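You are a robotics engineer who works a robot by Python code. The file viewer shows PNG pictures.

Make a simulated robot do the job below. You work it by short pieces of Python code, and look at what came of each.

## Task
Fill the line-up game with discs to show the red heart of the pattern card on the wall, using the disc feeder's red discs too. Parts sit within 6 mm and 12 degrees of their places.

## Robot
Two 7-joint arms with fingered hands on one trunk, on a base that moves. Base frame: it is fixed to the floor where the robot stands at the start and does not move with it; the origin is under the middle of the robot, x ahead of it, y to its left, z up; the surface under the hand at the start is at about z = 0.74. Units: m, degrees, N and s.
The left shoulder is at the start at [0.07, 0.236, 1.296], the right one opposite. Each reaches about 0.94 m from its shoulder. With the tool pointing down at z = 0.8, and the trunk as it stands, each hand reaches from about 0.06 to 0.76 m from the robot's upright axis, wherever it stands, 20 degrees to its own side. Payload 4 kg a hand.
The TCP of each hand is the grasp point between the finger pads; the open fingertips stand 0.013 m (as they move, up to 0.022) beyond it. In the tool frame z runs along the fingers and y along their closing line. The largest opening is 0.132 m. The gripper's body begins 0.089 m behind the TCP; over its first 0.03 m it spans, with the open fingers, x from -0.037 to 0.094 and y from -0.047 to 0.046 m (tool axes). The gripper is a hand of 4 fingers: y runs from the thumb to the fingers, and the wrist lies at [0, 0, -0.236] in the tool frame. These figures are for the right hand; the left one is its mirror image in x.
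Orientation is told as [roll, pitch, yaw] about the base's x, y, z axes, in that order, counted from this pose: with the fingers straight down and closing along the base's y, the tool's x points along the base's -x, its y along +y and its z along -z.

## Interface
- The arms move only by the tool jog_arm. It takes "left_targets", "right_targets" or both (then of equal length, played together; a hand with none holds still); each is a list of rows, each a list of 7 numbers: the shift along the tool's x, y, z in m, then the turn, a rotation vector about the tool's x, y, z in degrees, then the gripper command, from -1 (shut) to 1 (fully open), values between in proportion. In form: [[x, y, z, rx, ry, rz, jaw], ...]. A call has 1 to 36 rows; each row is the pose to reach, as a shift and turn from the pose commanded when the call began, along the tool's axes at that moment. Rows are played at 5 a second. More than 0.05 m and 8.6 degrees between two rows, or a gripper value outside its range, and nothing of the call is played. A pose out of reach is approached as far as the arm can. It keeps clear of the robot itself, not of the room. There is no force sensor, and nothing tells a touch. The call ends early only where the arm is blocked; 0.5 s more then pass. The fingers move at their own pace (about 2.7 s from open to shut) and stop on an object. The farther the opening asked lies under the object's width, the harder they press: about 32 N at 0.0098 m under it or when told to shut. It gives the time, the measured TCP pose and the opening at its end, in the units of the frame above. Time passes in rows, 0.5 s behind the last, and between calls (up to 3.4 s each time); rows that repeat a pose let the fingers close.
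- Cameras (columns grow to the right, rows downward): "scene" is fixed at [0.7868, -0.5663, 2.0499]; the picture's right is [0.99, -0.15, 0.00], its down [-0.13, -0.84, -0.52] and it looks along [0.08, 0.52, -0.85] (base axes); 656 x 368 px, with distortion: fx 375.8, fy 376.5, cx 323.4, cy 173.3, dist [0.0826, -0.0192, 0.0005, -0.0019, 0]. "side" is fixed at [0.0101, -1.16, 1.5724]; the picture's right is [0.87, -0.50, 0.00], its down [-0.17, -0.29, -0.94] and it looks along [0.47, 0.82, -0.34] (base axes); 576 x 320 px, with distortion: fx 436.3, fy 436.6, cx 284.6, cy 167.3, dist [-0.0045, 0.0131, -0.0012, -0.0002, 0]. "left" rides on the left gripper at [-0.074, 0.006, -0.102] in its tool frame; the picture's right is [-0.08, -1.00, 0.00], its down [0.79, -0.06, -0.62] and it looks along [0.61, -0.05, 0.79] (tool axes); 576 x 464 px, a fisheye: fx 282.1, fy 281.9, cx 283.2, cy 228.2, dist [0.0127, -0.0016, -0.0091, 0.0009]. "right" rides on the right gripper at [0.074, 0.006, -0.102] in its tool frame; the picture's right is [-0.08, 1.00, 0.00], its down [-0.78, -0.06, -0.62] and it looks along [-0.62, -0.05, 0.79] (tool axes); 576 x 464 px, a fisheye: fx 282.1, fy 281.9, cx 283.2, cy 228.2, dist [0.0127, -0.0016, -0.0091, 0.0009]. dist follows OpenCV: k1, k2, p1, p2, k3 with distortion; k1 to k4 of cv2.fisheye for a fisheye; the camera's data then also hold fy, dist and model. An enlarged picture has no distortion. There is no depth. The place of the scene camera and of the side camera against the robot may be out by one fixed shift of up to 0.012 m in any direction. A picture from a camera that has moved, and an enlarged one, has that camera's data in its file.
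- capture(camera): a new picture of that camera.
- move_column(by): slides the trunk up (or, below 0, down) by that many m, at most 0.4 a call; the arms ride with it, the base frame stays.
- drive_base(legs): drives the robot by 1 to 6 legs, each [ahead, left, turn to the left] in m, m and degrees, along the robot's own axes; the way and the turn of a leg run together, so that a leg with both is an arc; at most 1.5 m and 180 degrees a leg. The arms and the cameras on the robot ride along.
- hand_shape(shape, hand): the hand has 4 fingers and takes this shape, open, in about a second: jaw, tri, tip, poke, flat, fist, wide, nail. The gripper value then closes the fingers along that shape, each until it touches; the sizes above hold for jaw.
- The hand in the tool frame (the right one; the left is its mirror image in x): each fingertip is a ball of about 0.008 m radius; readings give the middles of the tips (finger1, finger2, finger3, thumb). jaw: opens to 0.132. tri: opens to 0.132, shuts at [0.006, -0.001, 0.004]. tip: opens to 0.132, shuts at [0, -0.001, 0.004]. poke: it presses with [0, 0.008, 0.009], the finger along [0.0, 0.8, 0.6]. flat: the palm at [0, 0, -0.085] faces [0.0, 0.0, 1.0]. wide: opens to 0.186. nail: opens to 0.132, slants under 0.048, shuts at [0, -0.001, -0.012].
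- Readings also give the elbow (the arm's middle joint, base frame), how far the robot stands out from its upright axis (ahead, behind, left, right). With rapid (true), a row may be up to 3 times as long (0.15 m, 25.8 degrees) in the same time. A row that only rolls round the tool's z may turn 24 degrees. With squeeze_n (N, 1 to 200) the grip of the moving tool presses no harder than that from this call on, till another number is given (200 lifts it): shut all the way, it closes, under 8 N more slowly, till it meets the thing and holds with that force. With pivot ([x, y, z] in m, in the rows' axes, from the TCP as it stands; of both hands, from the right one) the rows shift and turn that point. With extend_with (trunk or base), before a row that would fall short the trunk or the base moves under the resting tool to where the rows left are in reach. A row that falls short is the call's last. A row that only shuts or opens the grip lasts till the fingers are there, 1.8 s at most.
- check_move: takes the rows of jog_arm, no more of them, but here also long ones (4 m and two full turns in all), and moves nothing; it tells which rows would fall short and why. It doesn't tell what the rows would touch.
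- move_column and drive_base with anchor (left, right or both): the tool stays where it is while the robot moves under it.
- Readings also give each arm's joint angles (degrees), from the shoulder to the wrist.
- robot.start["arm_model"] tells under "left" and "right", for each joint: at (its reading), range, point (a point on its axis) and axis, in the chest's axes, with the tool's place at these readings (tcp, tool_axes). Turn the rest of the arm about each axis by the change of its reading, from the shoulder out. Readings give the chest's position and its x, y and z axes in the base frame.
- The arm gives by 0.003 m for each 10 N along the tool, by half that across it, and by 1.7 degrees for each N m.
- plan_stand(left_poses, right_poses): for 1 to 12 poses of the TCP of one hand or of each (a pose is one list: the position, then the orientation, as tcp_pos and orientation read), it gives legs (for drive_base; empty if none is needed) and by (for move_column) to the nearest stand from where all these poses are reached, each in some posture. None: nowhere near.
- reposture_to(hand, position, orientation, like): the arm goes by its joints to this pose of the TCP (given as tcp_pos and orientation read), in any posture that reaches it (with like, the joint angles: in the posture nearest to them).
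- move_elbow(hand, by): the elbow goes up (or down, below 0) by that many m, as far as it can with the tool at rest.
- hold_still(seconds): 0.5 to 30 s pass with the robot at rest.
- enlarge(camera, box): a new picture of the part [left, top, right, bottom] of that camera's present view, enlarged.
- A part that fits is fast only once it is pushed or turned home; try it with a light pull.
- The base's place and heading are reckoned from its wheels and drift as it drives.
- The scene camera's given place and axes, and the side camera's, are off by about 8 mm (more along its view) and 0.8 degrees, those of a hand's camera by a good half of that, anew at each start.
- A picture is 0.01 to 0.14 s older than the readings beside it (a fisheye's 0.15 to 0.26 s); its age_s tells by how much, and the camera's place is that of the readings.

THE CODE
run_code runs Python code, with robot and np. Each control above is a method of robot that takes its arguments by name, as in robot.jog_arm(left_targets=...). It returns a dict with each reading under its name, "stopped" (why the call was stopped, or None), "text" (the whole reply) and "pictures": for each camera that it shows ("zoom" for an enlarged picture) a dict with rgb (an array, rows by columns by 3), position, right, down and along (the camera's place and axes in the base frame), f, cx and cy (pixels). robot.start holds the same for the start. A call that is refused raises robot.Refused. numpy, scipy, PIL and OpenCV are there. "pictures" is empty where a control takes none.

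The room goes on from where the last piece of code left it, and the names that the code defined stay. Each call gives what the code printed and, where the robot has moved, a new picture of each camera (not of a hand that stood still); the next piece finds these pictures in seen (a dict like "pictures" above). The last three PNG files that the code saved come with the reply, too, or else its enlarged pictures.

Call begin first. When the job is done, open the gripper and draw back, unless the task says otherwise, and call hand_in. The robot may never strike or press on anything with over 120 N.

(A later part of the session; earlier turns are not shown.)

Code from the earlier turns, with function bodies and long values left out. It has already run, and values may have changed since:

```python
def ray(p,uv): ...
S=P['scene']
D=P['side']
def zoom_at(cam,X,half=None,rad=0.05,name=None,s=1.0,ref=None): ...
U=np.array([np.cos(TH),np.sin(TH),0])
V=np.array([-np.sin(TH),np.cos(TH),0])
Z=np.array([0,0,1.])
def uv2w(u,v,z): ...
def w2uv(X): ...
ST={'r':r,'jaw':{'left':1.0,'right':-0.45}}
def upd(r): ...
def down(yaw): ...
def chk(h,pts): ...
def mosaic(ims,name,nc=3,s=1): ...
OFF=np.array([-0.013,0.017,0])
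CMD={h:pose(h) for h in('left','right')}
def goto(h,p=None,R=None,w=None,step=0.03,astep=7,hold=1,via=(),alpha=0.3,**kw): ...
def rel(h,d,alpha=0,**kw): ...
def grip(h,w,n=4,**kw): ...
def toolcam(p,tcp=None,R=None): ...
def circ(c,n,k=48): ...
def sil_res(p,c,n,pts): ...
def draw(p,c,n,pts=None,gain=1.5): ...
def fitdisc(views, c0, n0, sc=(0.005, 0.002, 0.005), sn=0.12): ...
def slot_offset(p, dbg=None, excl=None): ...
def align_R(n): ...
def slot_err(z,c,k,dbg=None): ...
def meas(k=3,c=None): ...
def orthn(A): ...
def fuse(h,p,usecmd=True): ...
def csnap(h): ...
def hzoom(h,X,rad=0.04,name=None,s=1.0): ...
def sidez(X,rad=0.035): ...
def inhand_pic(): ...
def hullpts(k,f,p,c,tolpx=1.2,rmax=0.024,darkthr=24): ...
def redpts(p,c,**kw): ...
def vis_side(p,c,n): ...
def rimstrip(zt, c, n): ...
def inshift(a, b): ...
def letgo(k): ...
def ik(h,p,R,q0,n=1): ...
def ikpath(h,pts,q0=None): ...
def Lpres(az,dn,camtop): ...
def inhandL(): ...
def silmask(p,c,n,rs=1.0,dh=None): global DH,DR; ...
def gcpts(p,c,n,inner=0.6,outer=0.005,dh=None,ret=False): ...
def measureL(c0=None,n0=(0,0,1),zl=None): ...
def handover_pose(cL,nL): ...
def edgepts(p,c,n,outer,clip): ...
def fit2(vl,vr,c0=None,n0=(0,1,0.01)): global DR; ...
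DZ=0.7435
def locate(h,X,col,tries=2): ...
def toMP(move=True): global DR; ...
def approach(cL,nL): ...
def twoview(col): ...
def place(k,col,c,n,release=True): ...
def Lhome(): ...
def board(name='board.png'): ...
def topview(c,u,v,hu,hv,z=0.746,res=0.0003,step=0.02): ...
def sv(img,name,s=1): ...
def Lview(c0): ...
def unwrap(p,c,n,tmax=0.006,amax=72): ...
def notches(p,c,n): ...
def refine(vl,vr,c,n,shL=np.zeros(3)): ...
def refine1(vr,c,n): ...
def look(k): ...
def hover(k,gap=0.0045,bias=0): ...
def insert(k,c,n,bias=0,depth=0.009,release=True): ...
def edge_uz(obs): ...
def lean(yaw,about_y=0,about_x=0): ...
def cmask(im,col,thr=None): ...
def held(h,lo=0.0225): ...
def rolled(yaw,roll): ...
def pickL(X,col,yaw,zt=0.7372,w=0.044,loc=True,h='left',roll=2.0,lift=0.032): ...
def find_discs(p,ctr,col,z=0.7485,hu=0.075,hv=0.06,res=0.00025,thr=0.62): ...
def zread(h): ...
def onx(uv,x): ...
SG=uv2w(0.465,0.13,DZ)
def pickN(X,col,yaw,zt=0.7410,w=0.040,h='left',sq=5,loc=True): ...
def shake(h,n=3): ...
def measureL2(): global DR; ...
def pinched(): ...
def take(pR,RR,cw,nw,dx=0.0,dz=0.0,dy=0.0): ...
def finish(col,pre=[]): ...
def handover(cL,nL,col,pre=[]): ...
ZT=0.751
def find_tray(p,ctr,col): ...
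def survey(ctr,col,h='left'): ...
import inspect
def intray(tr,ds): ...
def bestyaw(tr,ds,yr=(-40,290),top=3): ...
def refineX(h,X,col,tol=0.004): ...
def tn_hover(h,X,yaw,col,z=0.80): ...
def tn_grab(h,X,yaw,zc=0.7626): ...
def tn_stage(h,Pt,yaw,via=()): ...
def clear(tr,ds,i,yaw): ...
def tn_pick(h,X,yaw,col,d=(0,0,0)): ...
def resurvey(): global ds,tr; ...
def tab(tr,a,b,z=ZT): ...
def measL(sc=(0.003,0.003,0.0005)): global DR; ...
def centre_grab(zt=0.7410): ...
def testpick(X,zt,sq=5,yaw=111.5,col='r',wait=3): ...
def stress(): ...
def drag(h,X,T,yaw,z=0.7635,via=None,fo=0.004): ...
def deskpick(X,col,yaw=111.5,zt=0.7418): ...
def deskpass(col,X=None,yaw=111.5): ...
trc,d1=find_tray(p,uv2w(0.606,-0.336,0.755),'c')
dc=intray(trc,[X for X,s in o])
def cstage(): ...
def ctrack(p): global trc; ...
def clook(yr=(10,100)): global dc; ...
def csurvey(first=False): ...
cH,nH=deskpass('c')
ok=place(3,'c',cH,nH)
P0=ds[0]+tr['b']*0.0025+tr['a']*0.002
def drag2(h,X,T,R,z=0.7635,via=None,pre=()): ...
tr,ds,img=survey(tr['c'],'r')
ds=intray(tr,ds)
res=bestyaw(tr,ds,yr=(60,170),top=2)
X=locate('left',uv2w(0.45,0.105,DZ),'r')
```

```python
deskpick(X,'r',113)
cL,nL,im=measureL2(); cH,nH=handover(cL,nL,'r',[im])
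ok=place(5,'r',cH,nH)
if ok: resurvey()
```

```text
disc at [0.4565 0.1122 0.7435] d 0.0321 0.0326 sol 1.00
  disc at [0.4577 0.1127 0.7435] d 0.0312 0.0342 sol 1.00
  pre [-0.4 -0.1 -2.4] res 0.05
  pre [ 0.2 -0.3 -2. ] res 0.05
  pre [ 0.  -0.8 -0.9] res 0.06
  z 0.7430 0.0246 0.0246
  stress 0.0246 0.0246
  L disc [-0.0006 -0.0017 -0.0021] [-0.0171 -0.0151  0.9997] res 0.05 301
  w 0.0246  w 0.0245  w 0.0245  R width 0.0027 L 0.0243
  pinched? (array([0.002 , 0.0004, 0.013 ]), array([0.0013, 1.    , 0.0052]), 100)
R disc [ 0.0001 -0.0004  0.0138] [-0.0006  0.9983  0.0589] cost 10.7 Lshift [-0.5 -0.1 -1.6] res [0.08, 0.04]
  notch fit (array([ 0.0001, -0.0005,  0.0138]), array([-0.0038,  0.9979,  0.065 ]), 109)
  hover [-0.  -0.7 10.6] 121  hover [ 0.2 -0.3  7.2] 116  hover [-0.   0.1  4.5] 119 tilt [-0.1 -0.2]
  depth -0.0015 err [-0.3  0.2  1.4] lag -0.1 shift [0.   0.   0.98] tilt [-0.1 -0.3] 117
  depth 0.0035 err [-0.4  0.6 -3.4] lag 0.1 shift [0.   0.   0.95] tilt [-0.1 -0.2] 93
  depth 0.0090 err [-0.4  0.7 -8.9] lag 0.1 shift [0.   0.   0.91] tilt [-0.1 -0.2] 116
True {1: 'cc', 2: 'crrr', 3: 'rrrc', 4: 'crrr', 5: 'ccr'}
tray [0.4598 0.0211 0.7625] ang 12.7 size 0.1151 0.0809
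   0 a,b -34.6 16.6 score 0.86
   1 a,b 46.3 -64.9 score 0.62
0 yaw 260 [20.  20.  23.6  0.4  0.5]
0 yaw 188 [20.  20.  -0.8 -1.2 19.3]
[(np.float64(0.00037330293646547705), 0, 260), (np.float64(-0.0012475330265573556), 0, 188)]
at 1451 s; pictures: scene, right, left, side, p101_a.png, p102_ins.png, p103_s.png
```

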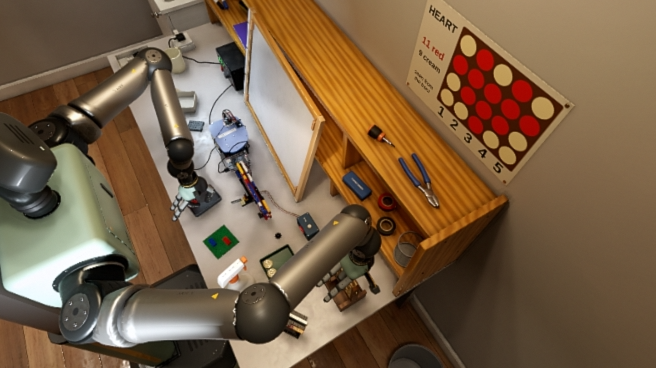

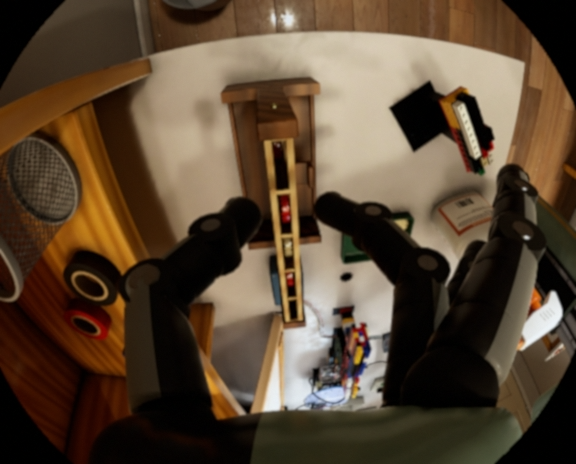

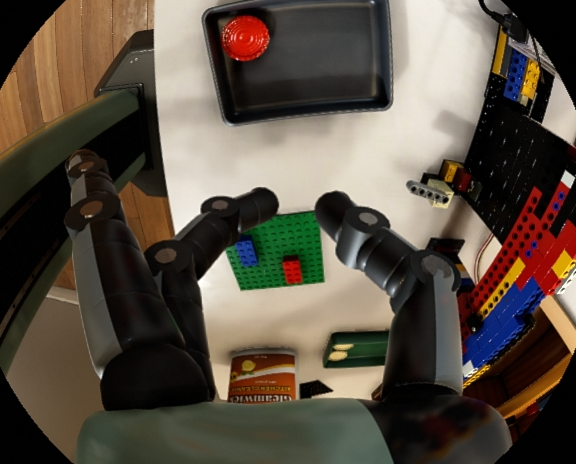

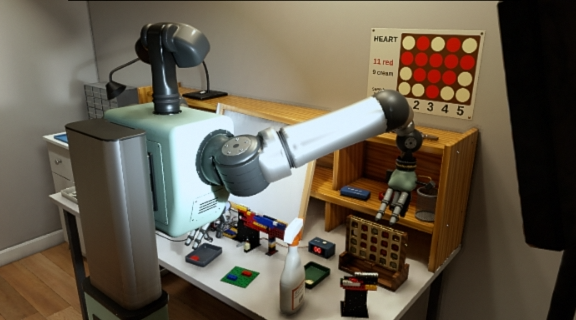

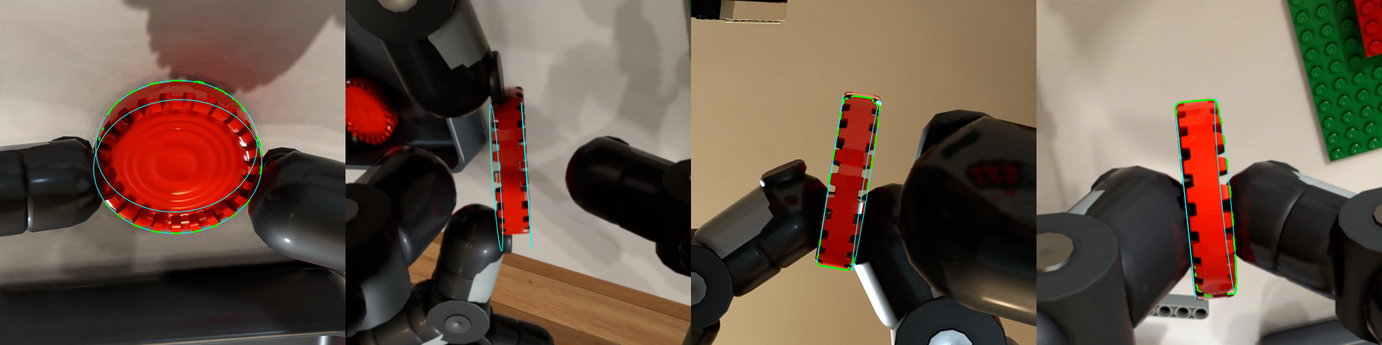

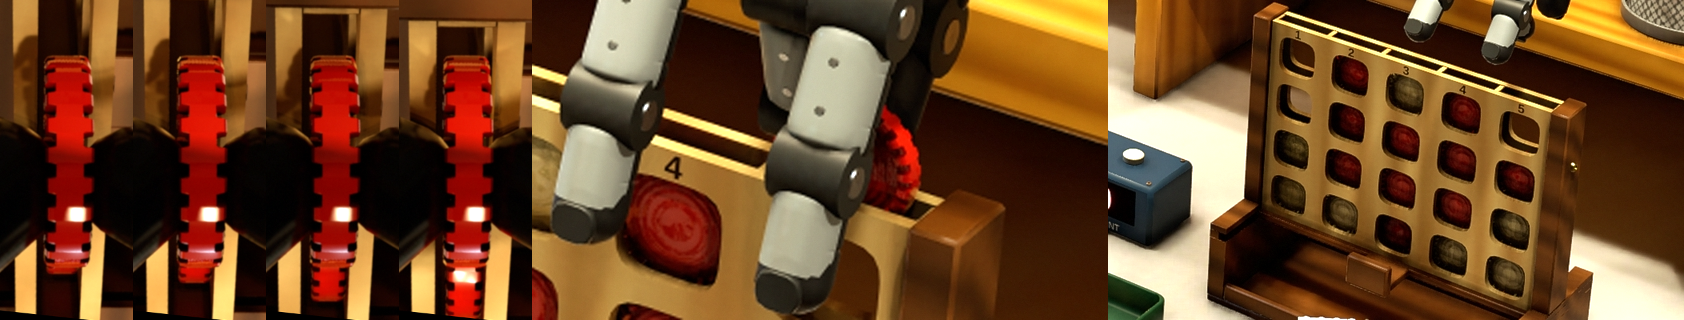

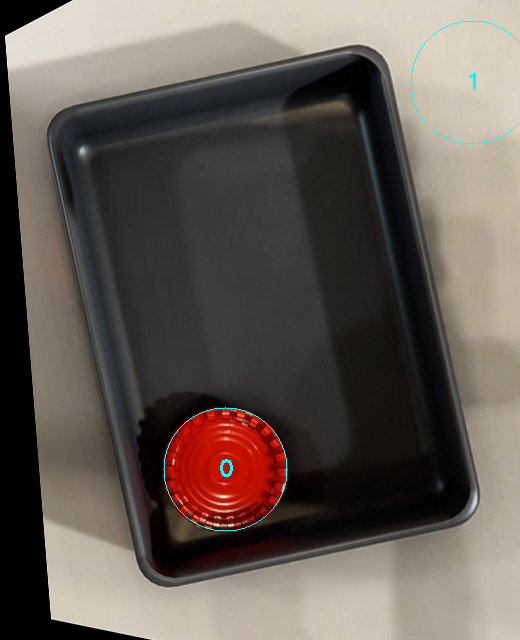

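```python
def tn_pick2(h,X,yaw,col):
    X1,d1=tn_hover(h,X,yaw,col)
    R=down(yaw); off=R@np.array([0,0.003,0])
    for k in range(3):
        goto(h,np.r_[X1[:2],0.779]+off,R,step=0.01,hold=2); X2,d2=refineX(h,X1,col,0.004); X1=(X1+2*X2)/3
        ims=tn_grab(h,X1,yaw,zc=0.7624); mosaic(ims,'b.png',3,0.7); w=ST['r'][h+'_width']
        if 0.008<w<0.0129: return
        if w>0.008: goto(h,np.r_[X1[:2],0.7635]+off,R,step=0.004,hold=1,alpha=0)
        grip(h,0.016,n=3)
    raise Exception('no good tray pinch')
drag2('left',ds[0]-tr['b']*0.003+tr['a']*0.0025,tab(tr,0.004,-0.006),down(72),pre=[(tab(tr,-0.01,0.0,0.80),down(85))])
tr,ds,img=survey(tr['c'],'r'); ds=intray(tr,ds); sv(img[:,img.shape[1]//2:],'s.png'); res=bestyaw(tr,ds,yr=(80,150),top=2); print(res[:3])
if res[0][0]>0.004: tn_pick2('left',ds[0],res[0][2],'r')
```

```text
drag z 0.7650 0.7648
tray [0.4665 0.0199 0.7625] ang 12.7 size 0.1148 0.0807
   0 a,b -17.9 7.5 score 0.88
0 yaw 92 [20.  20.   7.2 27.4 28.1]
0 yaw 149 [20.  20.   5.9 14.3 19.6]
[(np.float64(0.00716769886539903), 0, 92), (np.float64(0.005935531757228895), 0, 149)]
  refine [-1.9  0.5] score 0.86
  refine [0.5 1.7] score 0.82
  z 0.7701 0.7634 0.7637 w 0.0118 0.0112 [[-0.0228, 0.0829, 0.001], [0.0, 0.0147, 0.0059], [0.0234, 0.0827, 0.0005], [-0.0003, -0.0169, 0.0033]]
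at 1468 s; pictures: scene, left, side, p104_b.png, p105_s.png, p106_b.png
```

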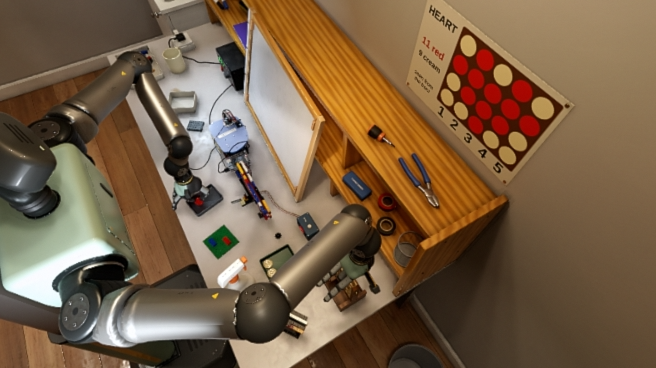

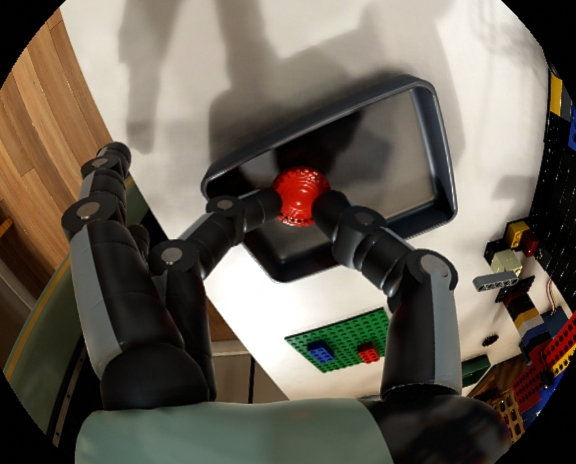

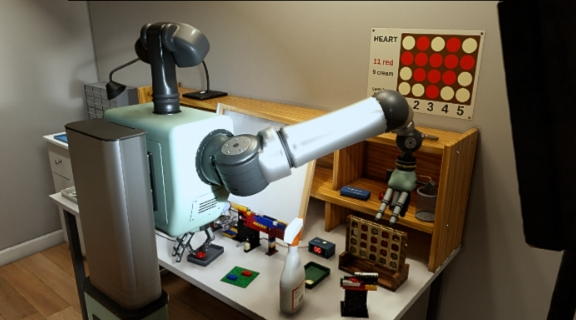

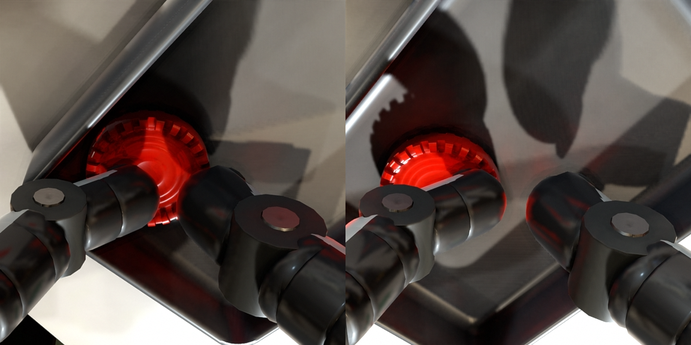

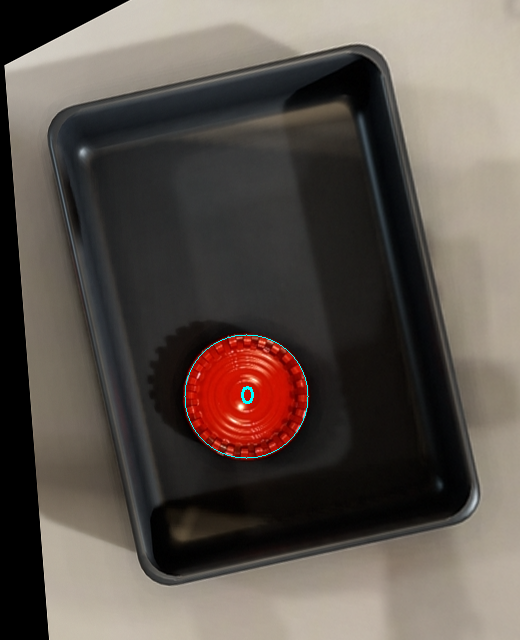

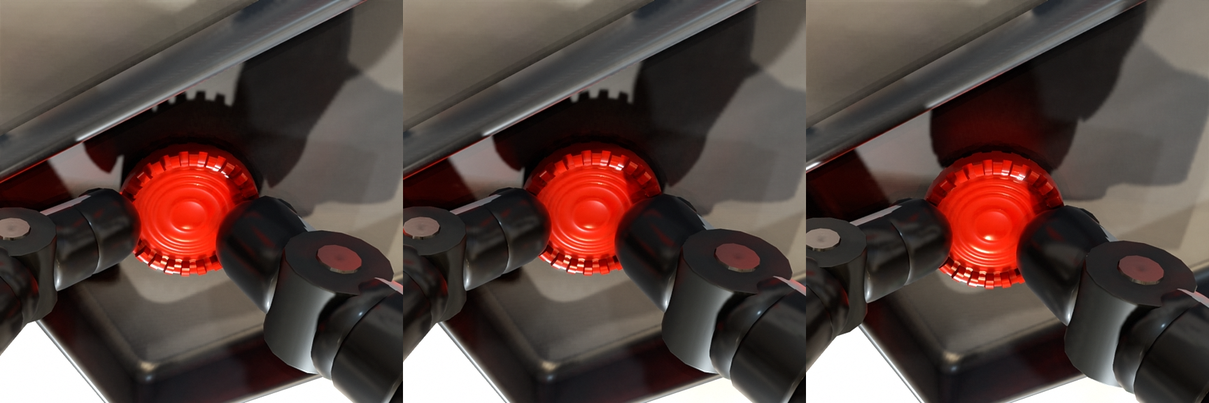

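```python
tn_stage('left',SG,111.5)
cH,nH=deskpass('r')
ok=place(1,'r',cH,nH)
if ok: csurvey(True)
```

```text
w 0.0112  w 0.0111  disc at [0.4647 0.1292 0.7435] d 0.0317 0.0325 sol 1.00
  disc at [0.4649 0.1294 0.7435] d 0.0318 0.0333 sol 1.00
  pre [ 0.4 -0.2 -1.6] res 0.06
  z 0.7416 0.0226 0.0226
  stress 0.0226 0.0226
  L disc [-0.0008 -0.0018 -0.0018] [-0.0247 -0.0002  0.9997] res 0.05 312
  w 0.0226  w 0.0226  w 0.0226  R width 0.0009 L 0.0227
  pinched? (array([ 0.002 , -0.0007,  0.013 ]), array([-0.0247,  0.9994,  0.0246]), 100)
R disc [ 0.0014 -0.0014  0.0154] [-0.003   0.9969  0.0786] cost 18.3 Lshift [-0.2  0.4 -3.5] res [0.05, 0.1]
  notch fit (array([ 0.0014, -0.0015,  0.0153]), array([-0.0121,  0.9955,  0.0935]), 107)
  hover [ 0.9 -0.1 10. ] 74  hover [0.7 0.4 6.6] 74  hover [-1.3  0.3  3.9] 118  hover [-1.   0.3  3.9] 75  hover [-0.3 -0.1  4.3] 84 tilt [ 0.2 -0. ]
  depth -0.0015 err [0.4 0.1 1.4] lag -0.1 shift [0.   0.   0.98] tilt [ 0.2 -0. ] 107
  depth 0.0035 err [ 0.2 -0.4 -3.8] lag -0.3 shift [0.   0.   0.95] tilt [0.2 0. ] 103
  depth 0.0090 err [-0.1 -0.6 -9.2] lag -0.2 shift [0.5  0.   0.84] tilt [-1.1 -0.1] 110
True {1: 'ccr', 2: 'crrr', 3: 'rrrc', 4: 'crrr', 5: 'ccr'}
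  tray [ 0.6042 -0.3466  0.7625] ang 0.9
   0 [-35.9  17. ]
   1 [-37.2 -18.3]
0 yaw 64 [20.   6.  -7.  17.7 48.1]
1 yaw 46 [ 0.8 20.  -2.8 -3.2 18.4]
[(np.float64(-0.003228592026918893), 1, 46), (np.float64(-0.006986163569164507), 0, 64)]
at 1534 s; pictures: scene, right, left, side, p107_a.png, p108_ins.png, p109_s.png
```

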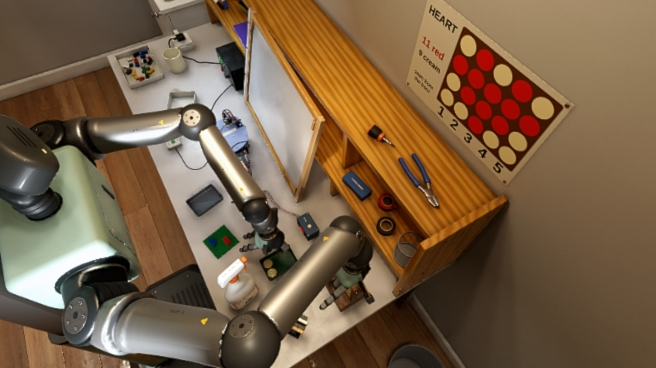

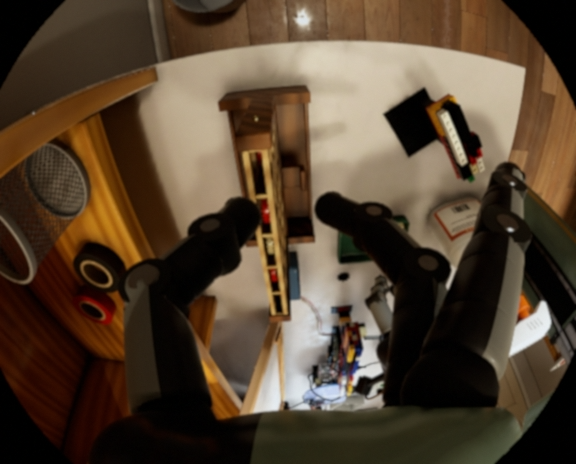

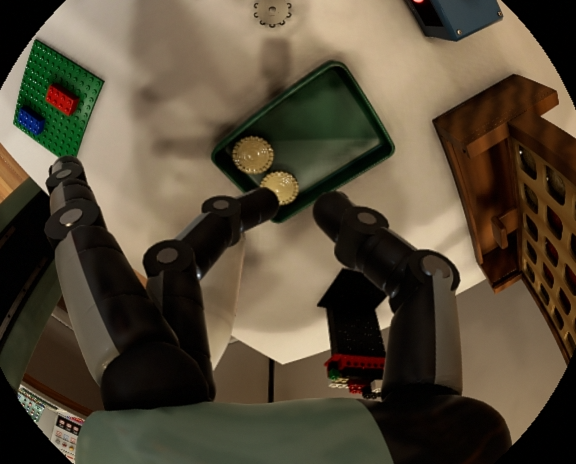

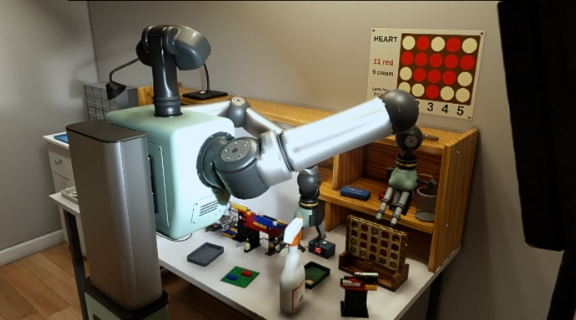

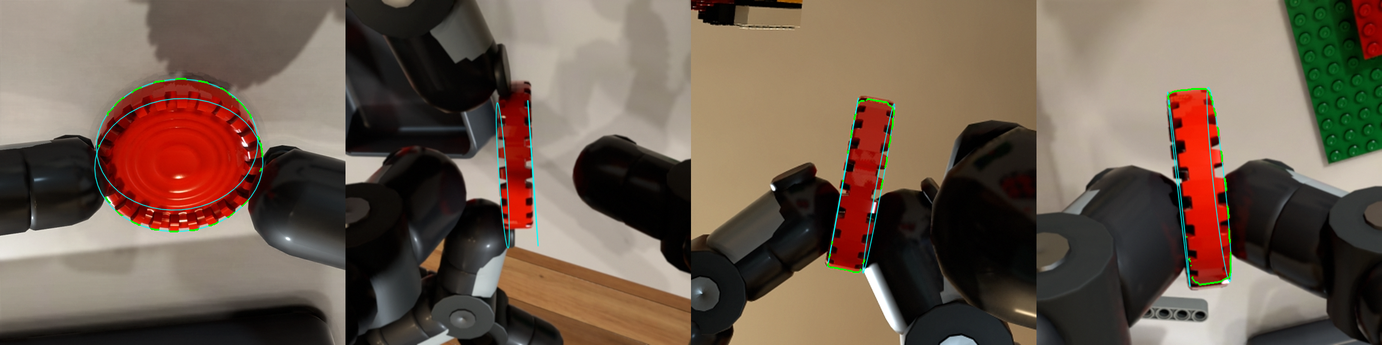

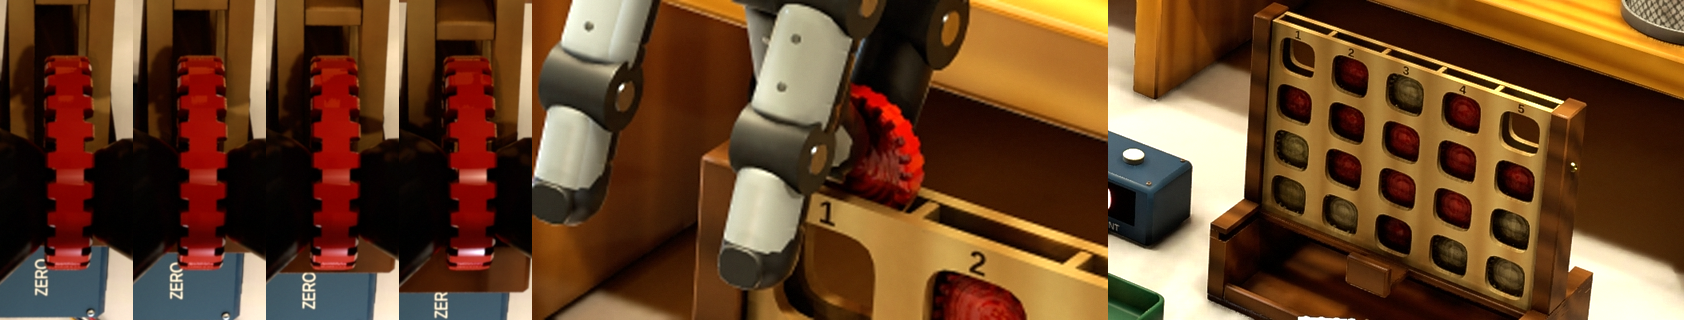

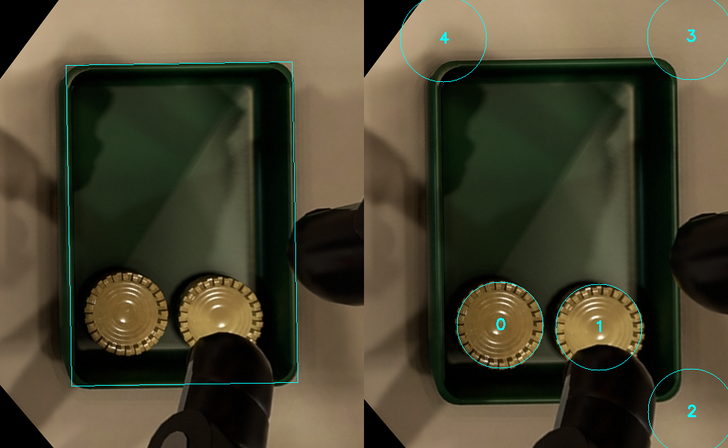

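```python
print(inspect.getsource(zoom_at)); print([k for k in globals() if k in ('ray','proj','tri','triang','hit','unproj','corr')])
zs=zoom_at('scene',uv2w(0.50,-0.38,0.92)-OFF,rad=0.11,ref=S); zd=zoom_at('side',uv2w(0.52,-0.38,0.90)-OFF,rad=0.16,ref=D)
sv(np.clip(zs['rgb']*1.2,0,255),'a.png',1.6); sv(np.clip(zd['rgb']*1.3,0,255),'b.png',1.6); print(zs['rgb'].shape,zd['rgb'].shape)
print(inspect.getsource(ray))
```

```text
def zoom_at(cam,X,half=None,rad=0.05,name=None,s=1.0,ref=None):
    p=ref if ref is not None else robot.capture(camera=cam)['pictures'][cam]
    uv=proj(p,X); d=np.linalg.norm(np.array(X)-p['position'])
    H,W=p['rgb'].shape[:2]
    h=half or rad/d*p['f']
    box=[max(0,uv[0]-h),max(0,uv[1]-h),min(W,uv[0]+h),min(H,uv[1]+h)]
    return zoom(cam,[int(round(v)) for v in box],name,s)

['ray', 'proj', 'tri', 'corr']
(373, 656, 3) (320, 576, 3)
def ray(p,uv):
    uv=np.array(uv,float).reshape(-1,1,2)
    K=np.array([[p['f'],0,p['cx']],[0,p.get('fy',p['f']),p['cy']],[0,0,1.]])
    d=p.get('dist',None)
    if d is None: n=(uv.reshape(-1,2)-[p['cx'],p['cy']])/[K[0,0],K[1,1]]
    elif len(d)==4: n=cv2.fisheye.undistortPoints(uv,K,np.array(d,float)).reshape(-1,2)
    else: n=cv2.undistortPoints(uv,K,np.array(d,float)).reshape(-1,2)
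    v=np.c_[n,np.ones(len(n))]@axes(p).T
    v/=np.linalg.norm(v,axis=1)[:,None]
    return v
at 1534 s; pictures: p110_a.png, p111_b.png
```

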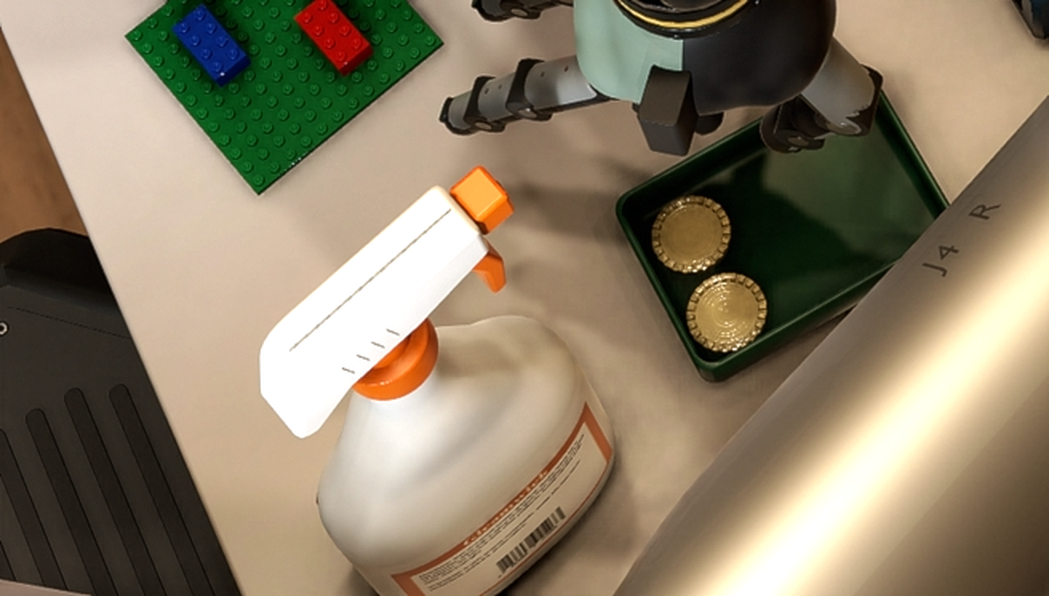

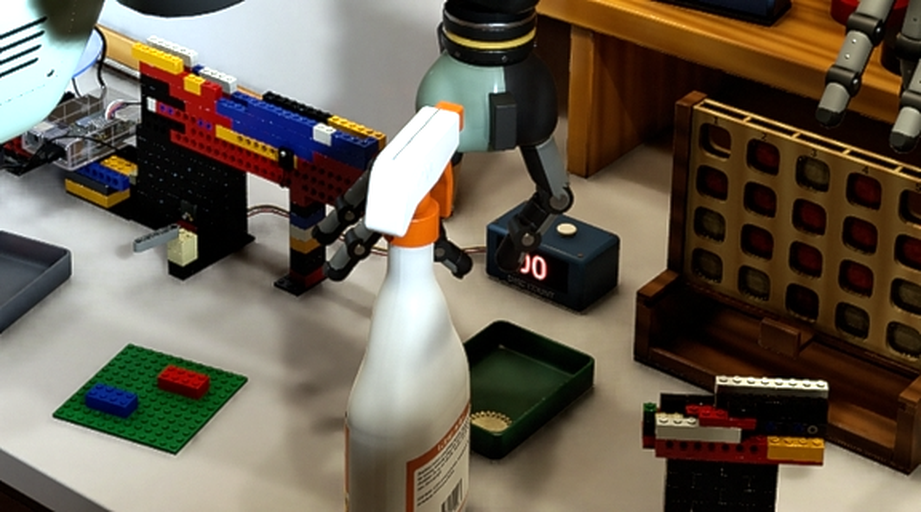

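```python
def tri2(a,b):
    ps=[np.array(zs['position']),np.array(zd['position'])]; rs=[ray(zs,np.array(a)/1.6)[0],ray(zd,np.array(b)/1.6)[0]]
    A=sum(np.eye(3)-np.outer(r,r) for r in rs); B=sum((np.eye(3)-np.outer(r,r))@p for r,p in zip(rs,ps)); X=np.linalg.solve(A,B)
    return w2uv(X+OFF),np.linalg.norm(np.cross(X-ps[0],rs[0]))
print('nozzle top',tri2((492,178),(452,103)))
print('neck',tri2((396,368),(412,232)))
print('trigger tip',tri2((497,290),(447,215)))
print('tray near right corner',tri2((712,375),(495,436)))
print('block top outer',tri2((662,122),(505,98)), 'tcp',w2uv(CMD['left'][0]))
```

```text
nozzle top (array([ 0.5104, -0.3743,  1.0078]), np.float64(0.003718354594323693))
neck (array([ 0.4539, -0.3918,  0.9504]), np.float64(0.000592488747493135))
trigger tip (array([ 0.4948, -0.384 ,  0.9422]), np.float64(0.0030514129886839558))
tray near right corner (array([ 0.5486, -0.3872,  0.7584]), np.float64(0.00125346611523501))
block top outer (array([ 0.5666, -0.3758,  0.9893]), np.float64(0.001754297600269872)) tcp [ 0.6005 -0.3349  0.8499]
at 1534 s; pictures: none, as the robot has not moved
```

```python
RLn=lean(32,10,0); print(np.round([RLn[:,2]@U,RLn[:,2]@V],2))
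P0=dc[1]+trc['b']*0.0025+trc['a']*0.003
pre=[(tab(trc,0.0,0.0,0.82),lean(45,6,0)),(tab(trc,-0.01,-0.01,0.795),RLn)]
print(chk('left',pre+[(np.r_[P0[:2],0.785],RLn),(np.r_[P0[:2],0.764],RLn),(tab(trc,0.012,-0.01,0.764),RLn)])[:200])
goto('left',np.r_[P0[:2],0.785],RLn,w=0.004,via=pre,hold=2,step=0.015)
zs=zoom_at('scene',uv2w(0.52,-0.37,0.90)-OFF,rad=0.11,ref=S); sv(np.clip(zs['rgb']*1.2,0,255),'a.png',1.3)
```

```text
[-0.17 -0.03]
every row is in reach
left fingertips at the last pose, as now bent (base frame): [[0.67, -0.007, 0.772], [0.694, -0.094, 0.759], [0.632, -0.03, 0.78], [0.711, -0.121, 0.76]]
at 1536 s; pictures: scene, left, side, p112_a.png
```

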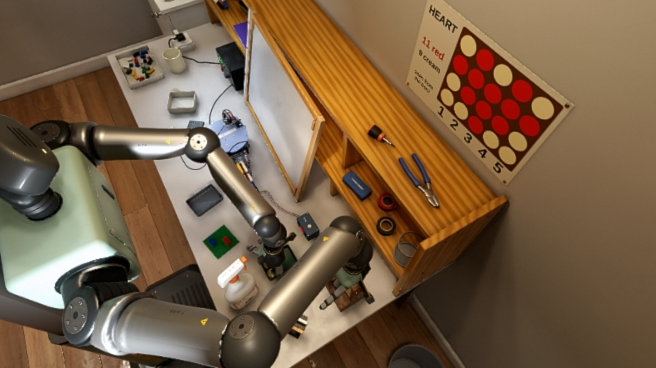

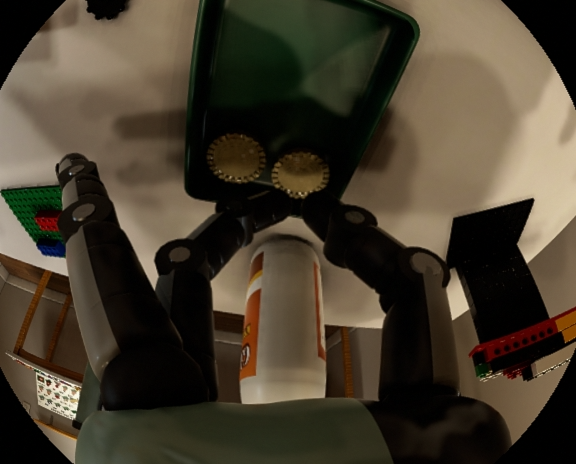

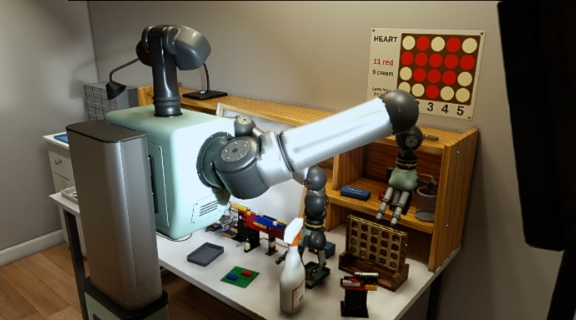

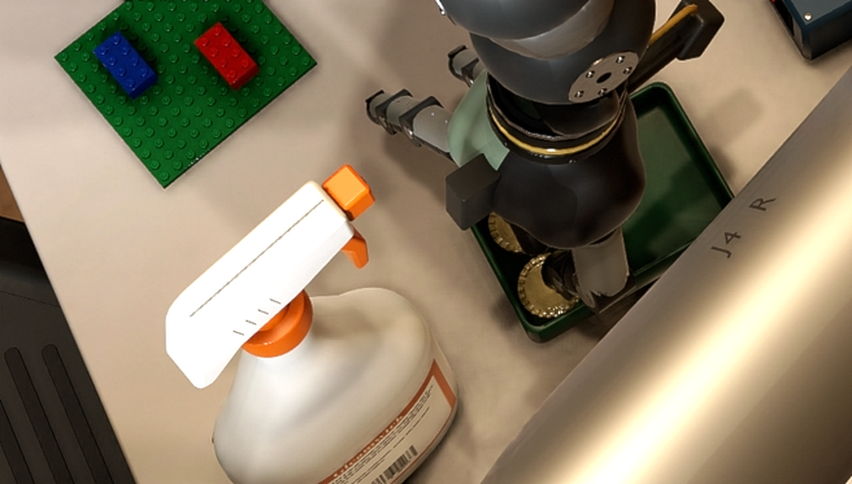

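```python
drag2('left',P0,tab(trc,0.014,-0.008),RLn,z=0.7642,via=tab(trc,-0.008,-0.015))
res=csurvey()
```

```text
drag z 0.7649 0.7630
  tray [ 0.6192 -0.3457  0.7625] ang 1.1
   0 [-35.3  17.3]
   1 [-25.8 -20.6]
0 yaw 64 [20.   5.9 -7.1 18.3 47.8]
1 yaw 79 [ 8.5 20.  -0.5 -0.6 17.2]
[(np.float64(-0.0006179675641866007), 1, 79), (np.float64(-0.007149507337295458), 0, 64)]
at 1546 s; pictures: scene, left, side, p113_b.png, p114_s.png
```

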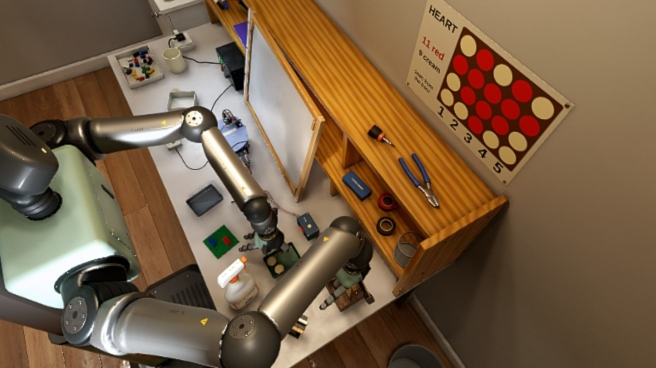

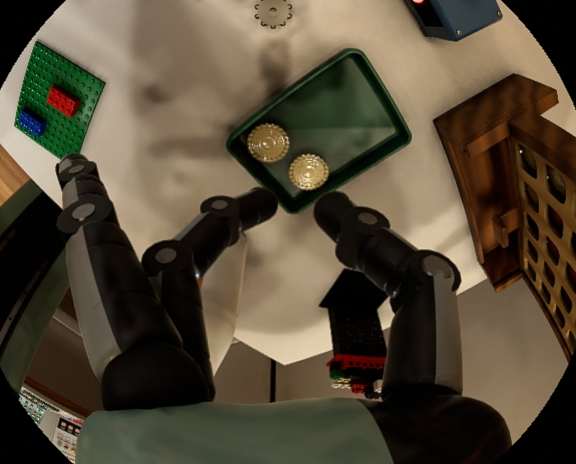

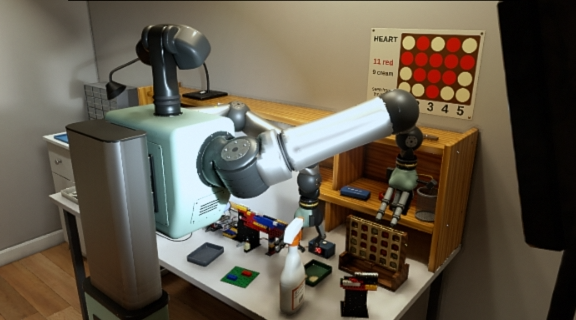

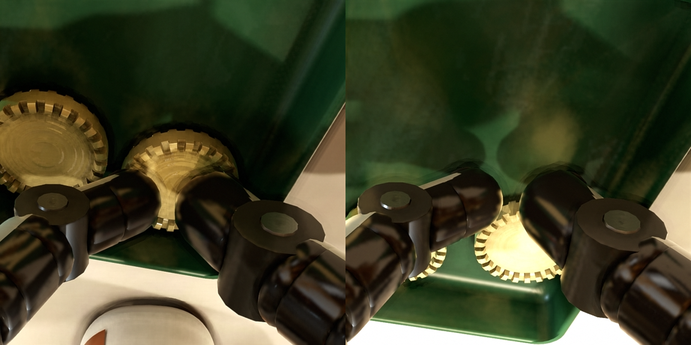

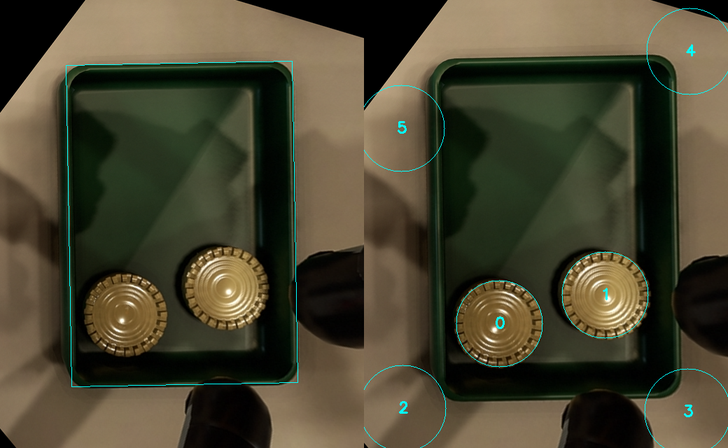

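```python
R5=lean(50,4,0); P0=dc[1]+trc['b']*0.003+trc['a']*0.001
drag2('left',P0,P0+trc['a']*0.019+trc['b']*0.014,R5,z=0.7644,pre=[(tab(trc,-0.015,-0.01,0.805),R5)])
res=csurvey(); res=bestyaw(trc,dc,yr=(-20,85),top=2)
```

```text
drag z 0.7653 0.7654
  tray [ 0.6284 -0.3397  0.7625] ang 1.4
   0 [-35.   17.5]
   1 [-19.5 -15.4]
0 yaw 67 [20.   2.2 -6.8 19.1 48. ]
1 yaw 85 [ 4.5 20.   4.7  5.8 17.1]
[(np.float64(0.004496769479185404), 1, 85), (np.float64(-0.006782483835587088), 0, 67)]
0 yaw 67 [20.   2.2 -6.8 19.1 48. ]
0 yaw -20 [20.  14.6 -7.   0.2 13.7]
1 yaw 82 [ 3.7 20.   5.3  5.2 14.8]
1 yaw -2 [ 8.6 20.  22.3 -0.2  1.6]
at 1555 s; pictures: scene, side, p115_b.png, p116_s.png
```

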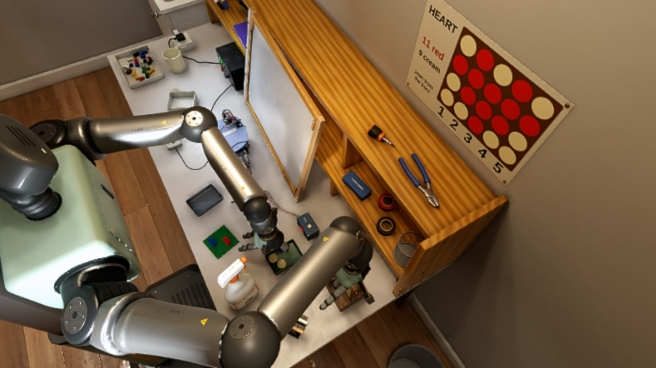

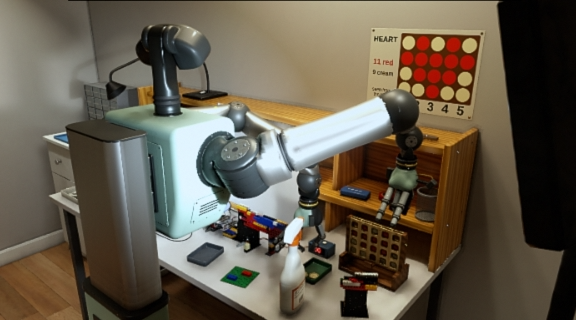

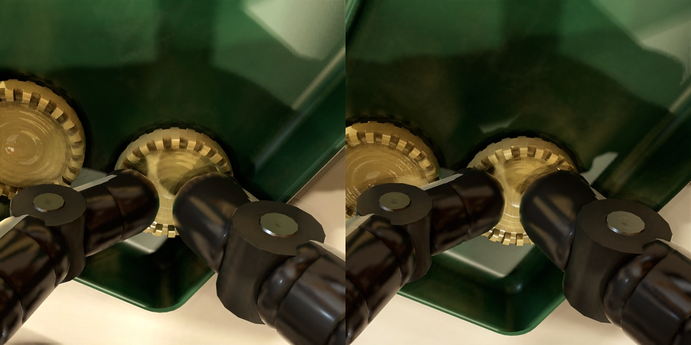

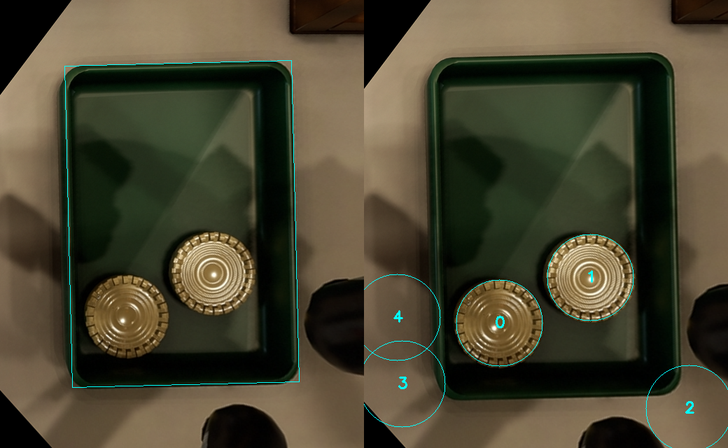

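```python
tn_pick2('left',dc[1],83,'c')
cstage()
cH,nH=deskpass('c')
ok=place(5,'c',cH,nH)
if ok: res=csurvey(True)
```

```text
refine [0.1 0.7] score 0.75
  refine [-0.9  1.1] score 0.74
  z 0.7688 0.7637 0.7622 w 0.015 0.015 [[-0.0237, 0.0826, 0.0026], [0.0001, 0.0152, 0.0048], [0.0232, 0.0828, 0.0007], [0.0004, -0.0158, 0.0032]]
  refine [-0.6  0.4] score 0.76
  z 0.7701 0.7629 0.7633 w 0.0127 0.0124 [[-0.0228, 0.0859, -0.0003], [0.0007, 0.0137, 0.005], [0.023, 0.085, 0.0004], [0.0003, -0.0165, 0.0045]]
  w 0.0122  w 0.0122  disc at [0.4533 0.124  0.7435] d 0.0331 0.0332 sol 1.00
  disc at [0.4537 0.1246 0.7435] d 0.0324 0.0336 sol 1.00
  pre [-0.4 -0.1 -2.9] res 0.08
  z 0.7409 0.0239 0.0239
  stress 0.0239 0.0239
  L disc [-0.0005 -0.0017 -0.002 ] [-0.0123 -0.0066  0.9999] res 0.05 310
  w 0.024  w 0.024  w 0.024  R width 0.0026 L 0.024
  pinched? (array([ 0.002 , -0.0007,  0.013 ]), array([-0.004 ,  0.9999,  0.0139]), 106)
R disc [ 0.0005 -0.0013  0.0146] [0.0053 0.9975 0.0708] cost 15.2 Lshift [-2.3  1.2 -1.2] res [0.12, 0.07]
  notch fit (array([ 0.0005, -0.0013,  0.0146]), array([0.0053, 0.9975, 0.0708]), 106)
  hover [ 0.9 -0.2 10.5] 112  hover [-0.8 -0.2  8.2] 113  hover [-0.  -0.2  5.4] 115 tilt [-0.2 -0. ]
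  depth -0.0015 err [0.6 0.4 1.4] lag -0.1 shift [0.   0.   0.99] tilt [-0.3 -0. ] 106
  depth 0.0035 err [ 0.4  0.9 -3.1] lag 0.4 shift [-0.2   0.    0.97] tilt [0.1 0.2] 104
  depth 0.0090 err [ 0.3 -0.2 -8.9] lag 0.1 shift [-0.2   0.    0.96] tilt [0.1 0.2] 111
True {1: 'ccr', 2: 'crrr', 3: 'rrrc', 4: 'crrr', 5: 'ccrc'}
  tray [ 0.6279 -0.3394  0.7625] ang 1.4
   0 [-35.   17.5]
0 yaw 67 [20.  20.  -6.8 19.1 48. ]
[(np.float64(-0.006774842668742769), 0, 67)]
at 1640 s; pictures: scene, side, p119_a.png, p120_ins.png, p121_s.png
```

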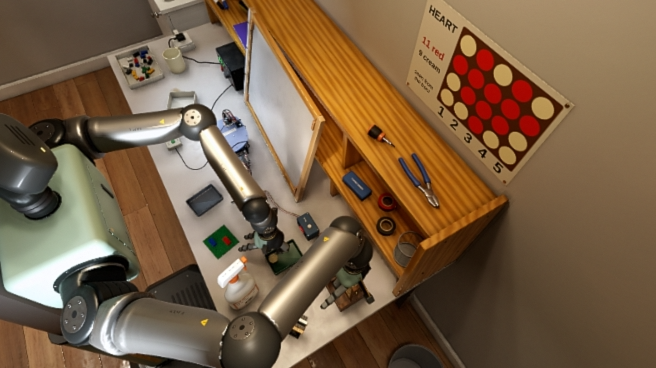

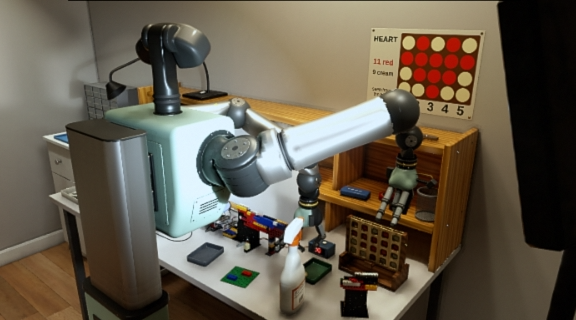

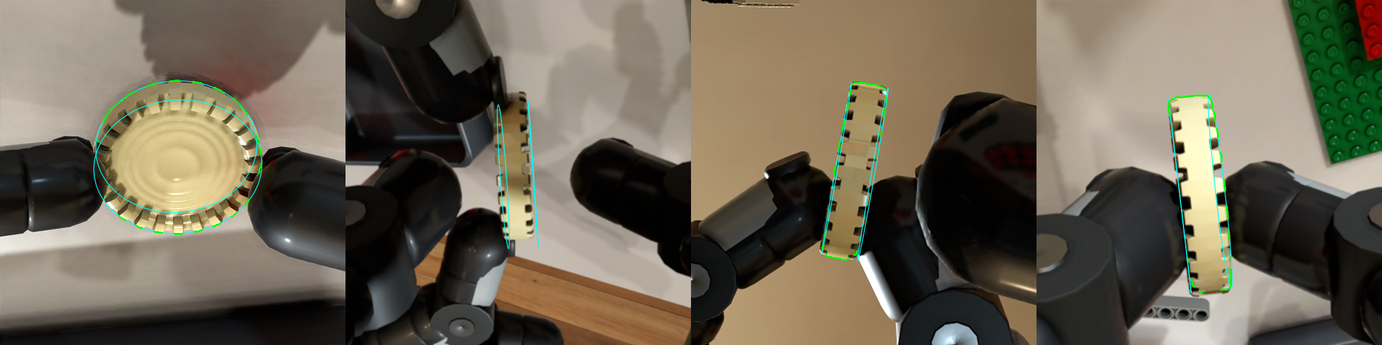

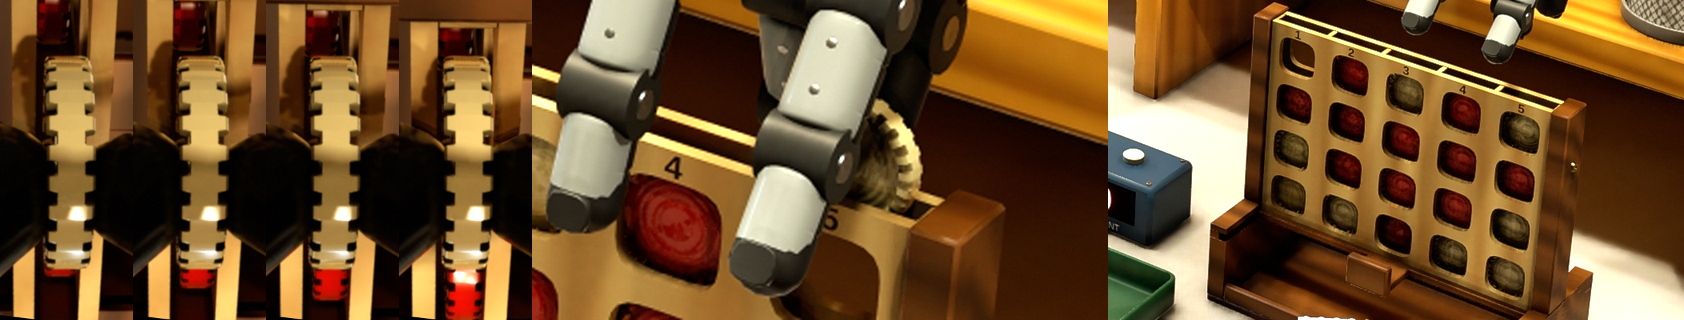

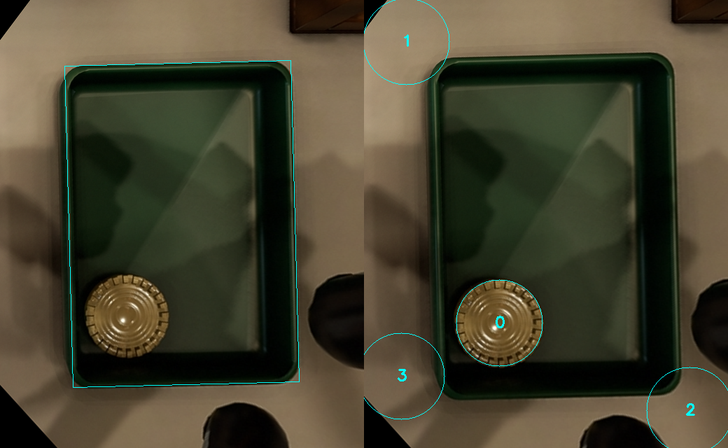

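```python
R5=lean(55,3,0); P0=dc[0]-trc['b']*0.003+trc['a']*0.002
drag2('left',P0,P0+trc['a']*0.007-trc['b']*0.030,R5,z=0.7642,pre=[(tab(trc,-0.025,0.01,0.805),R5)])
res=csurvey(); res=bestyaw(trc,dc,yr=(-20,85),top=3)
```

```text
drag z 0.7653 0.7650
  tray [ 0.6275 -0.3587  0.7625] ang -13.3
   0 [-29.6   0.6]
0 yaw 28 [20.  20.   5.5 15.3 29.9]
[(np.float64(0.005548651712127577), 0, 28)]
0 yaw -20 [20.  20.   6.8  8.5 14.2]
0 yaw 28 [20.  20.   5.5 15.3 29.9]
at 1649 s; pictures: scene, left, side, p122_b.png, p123_s.png
```

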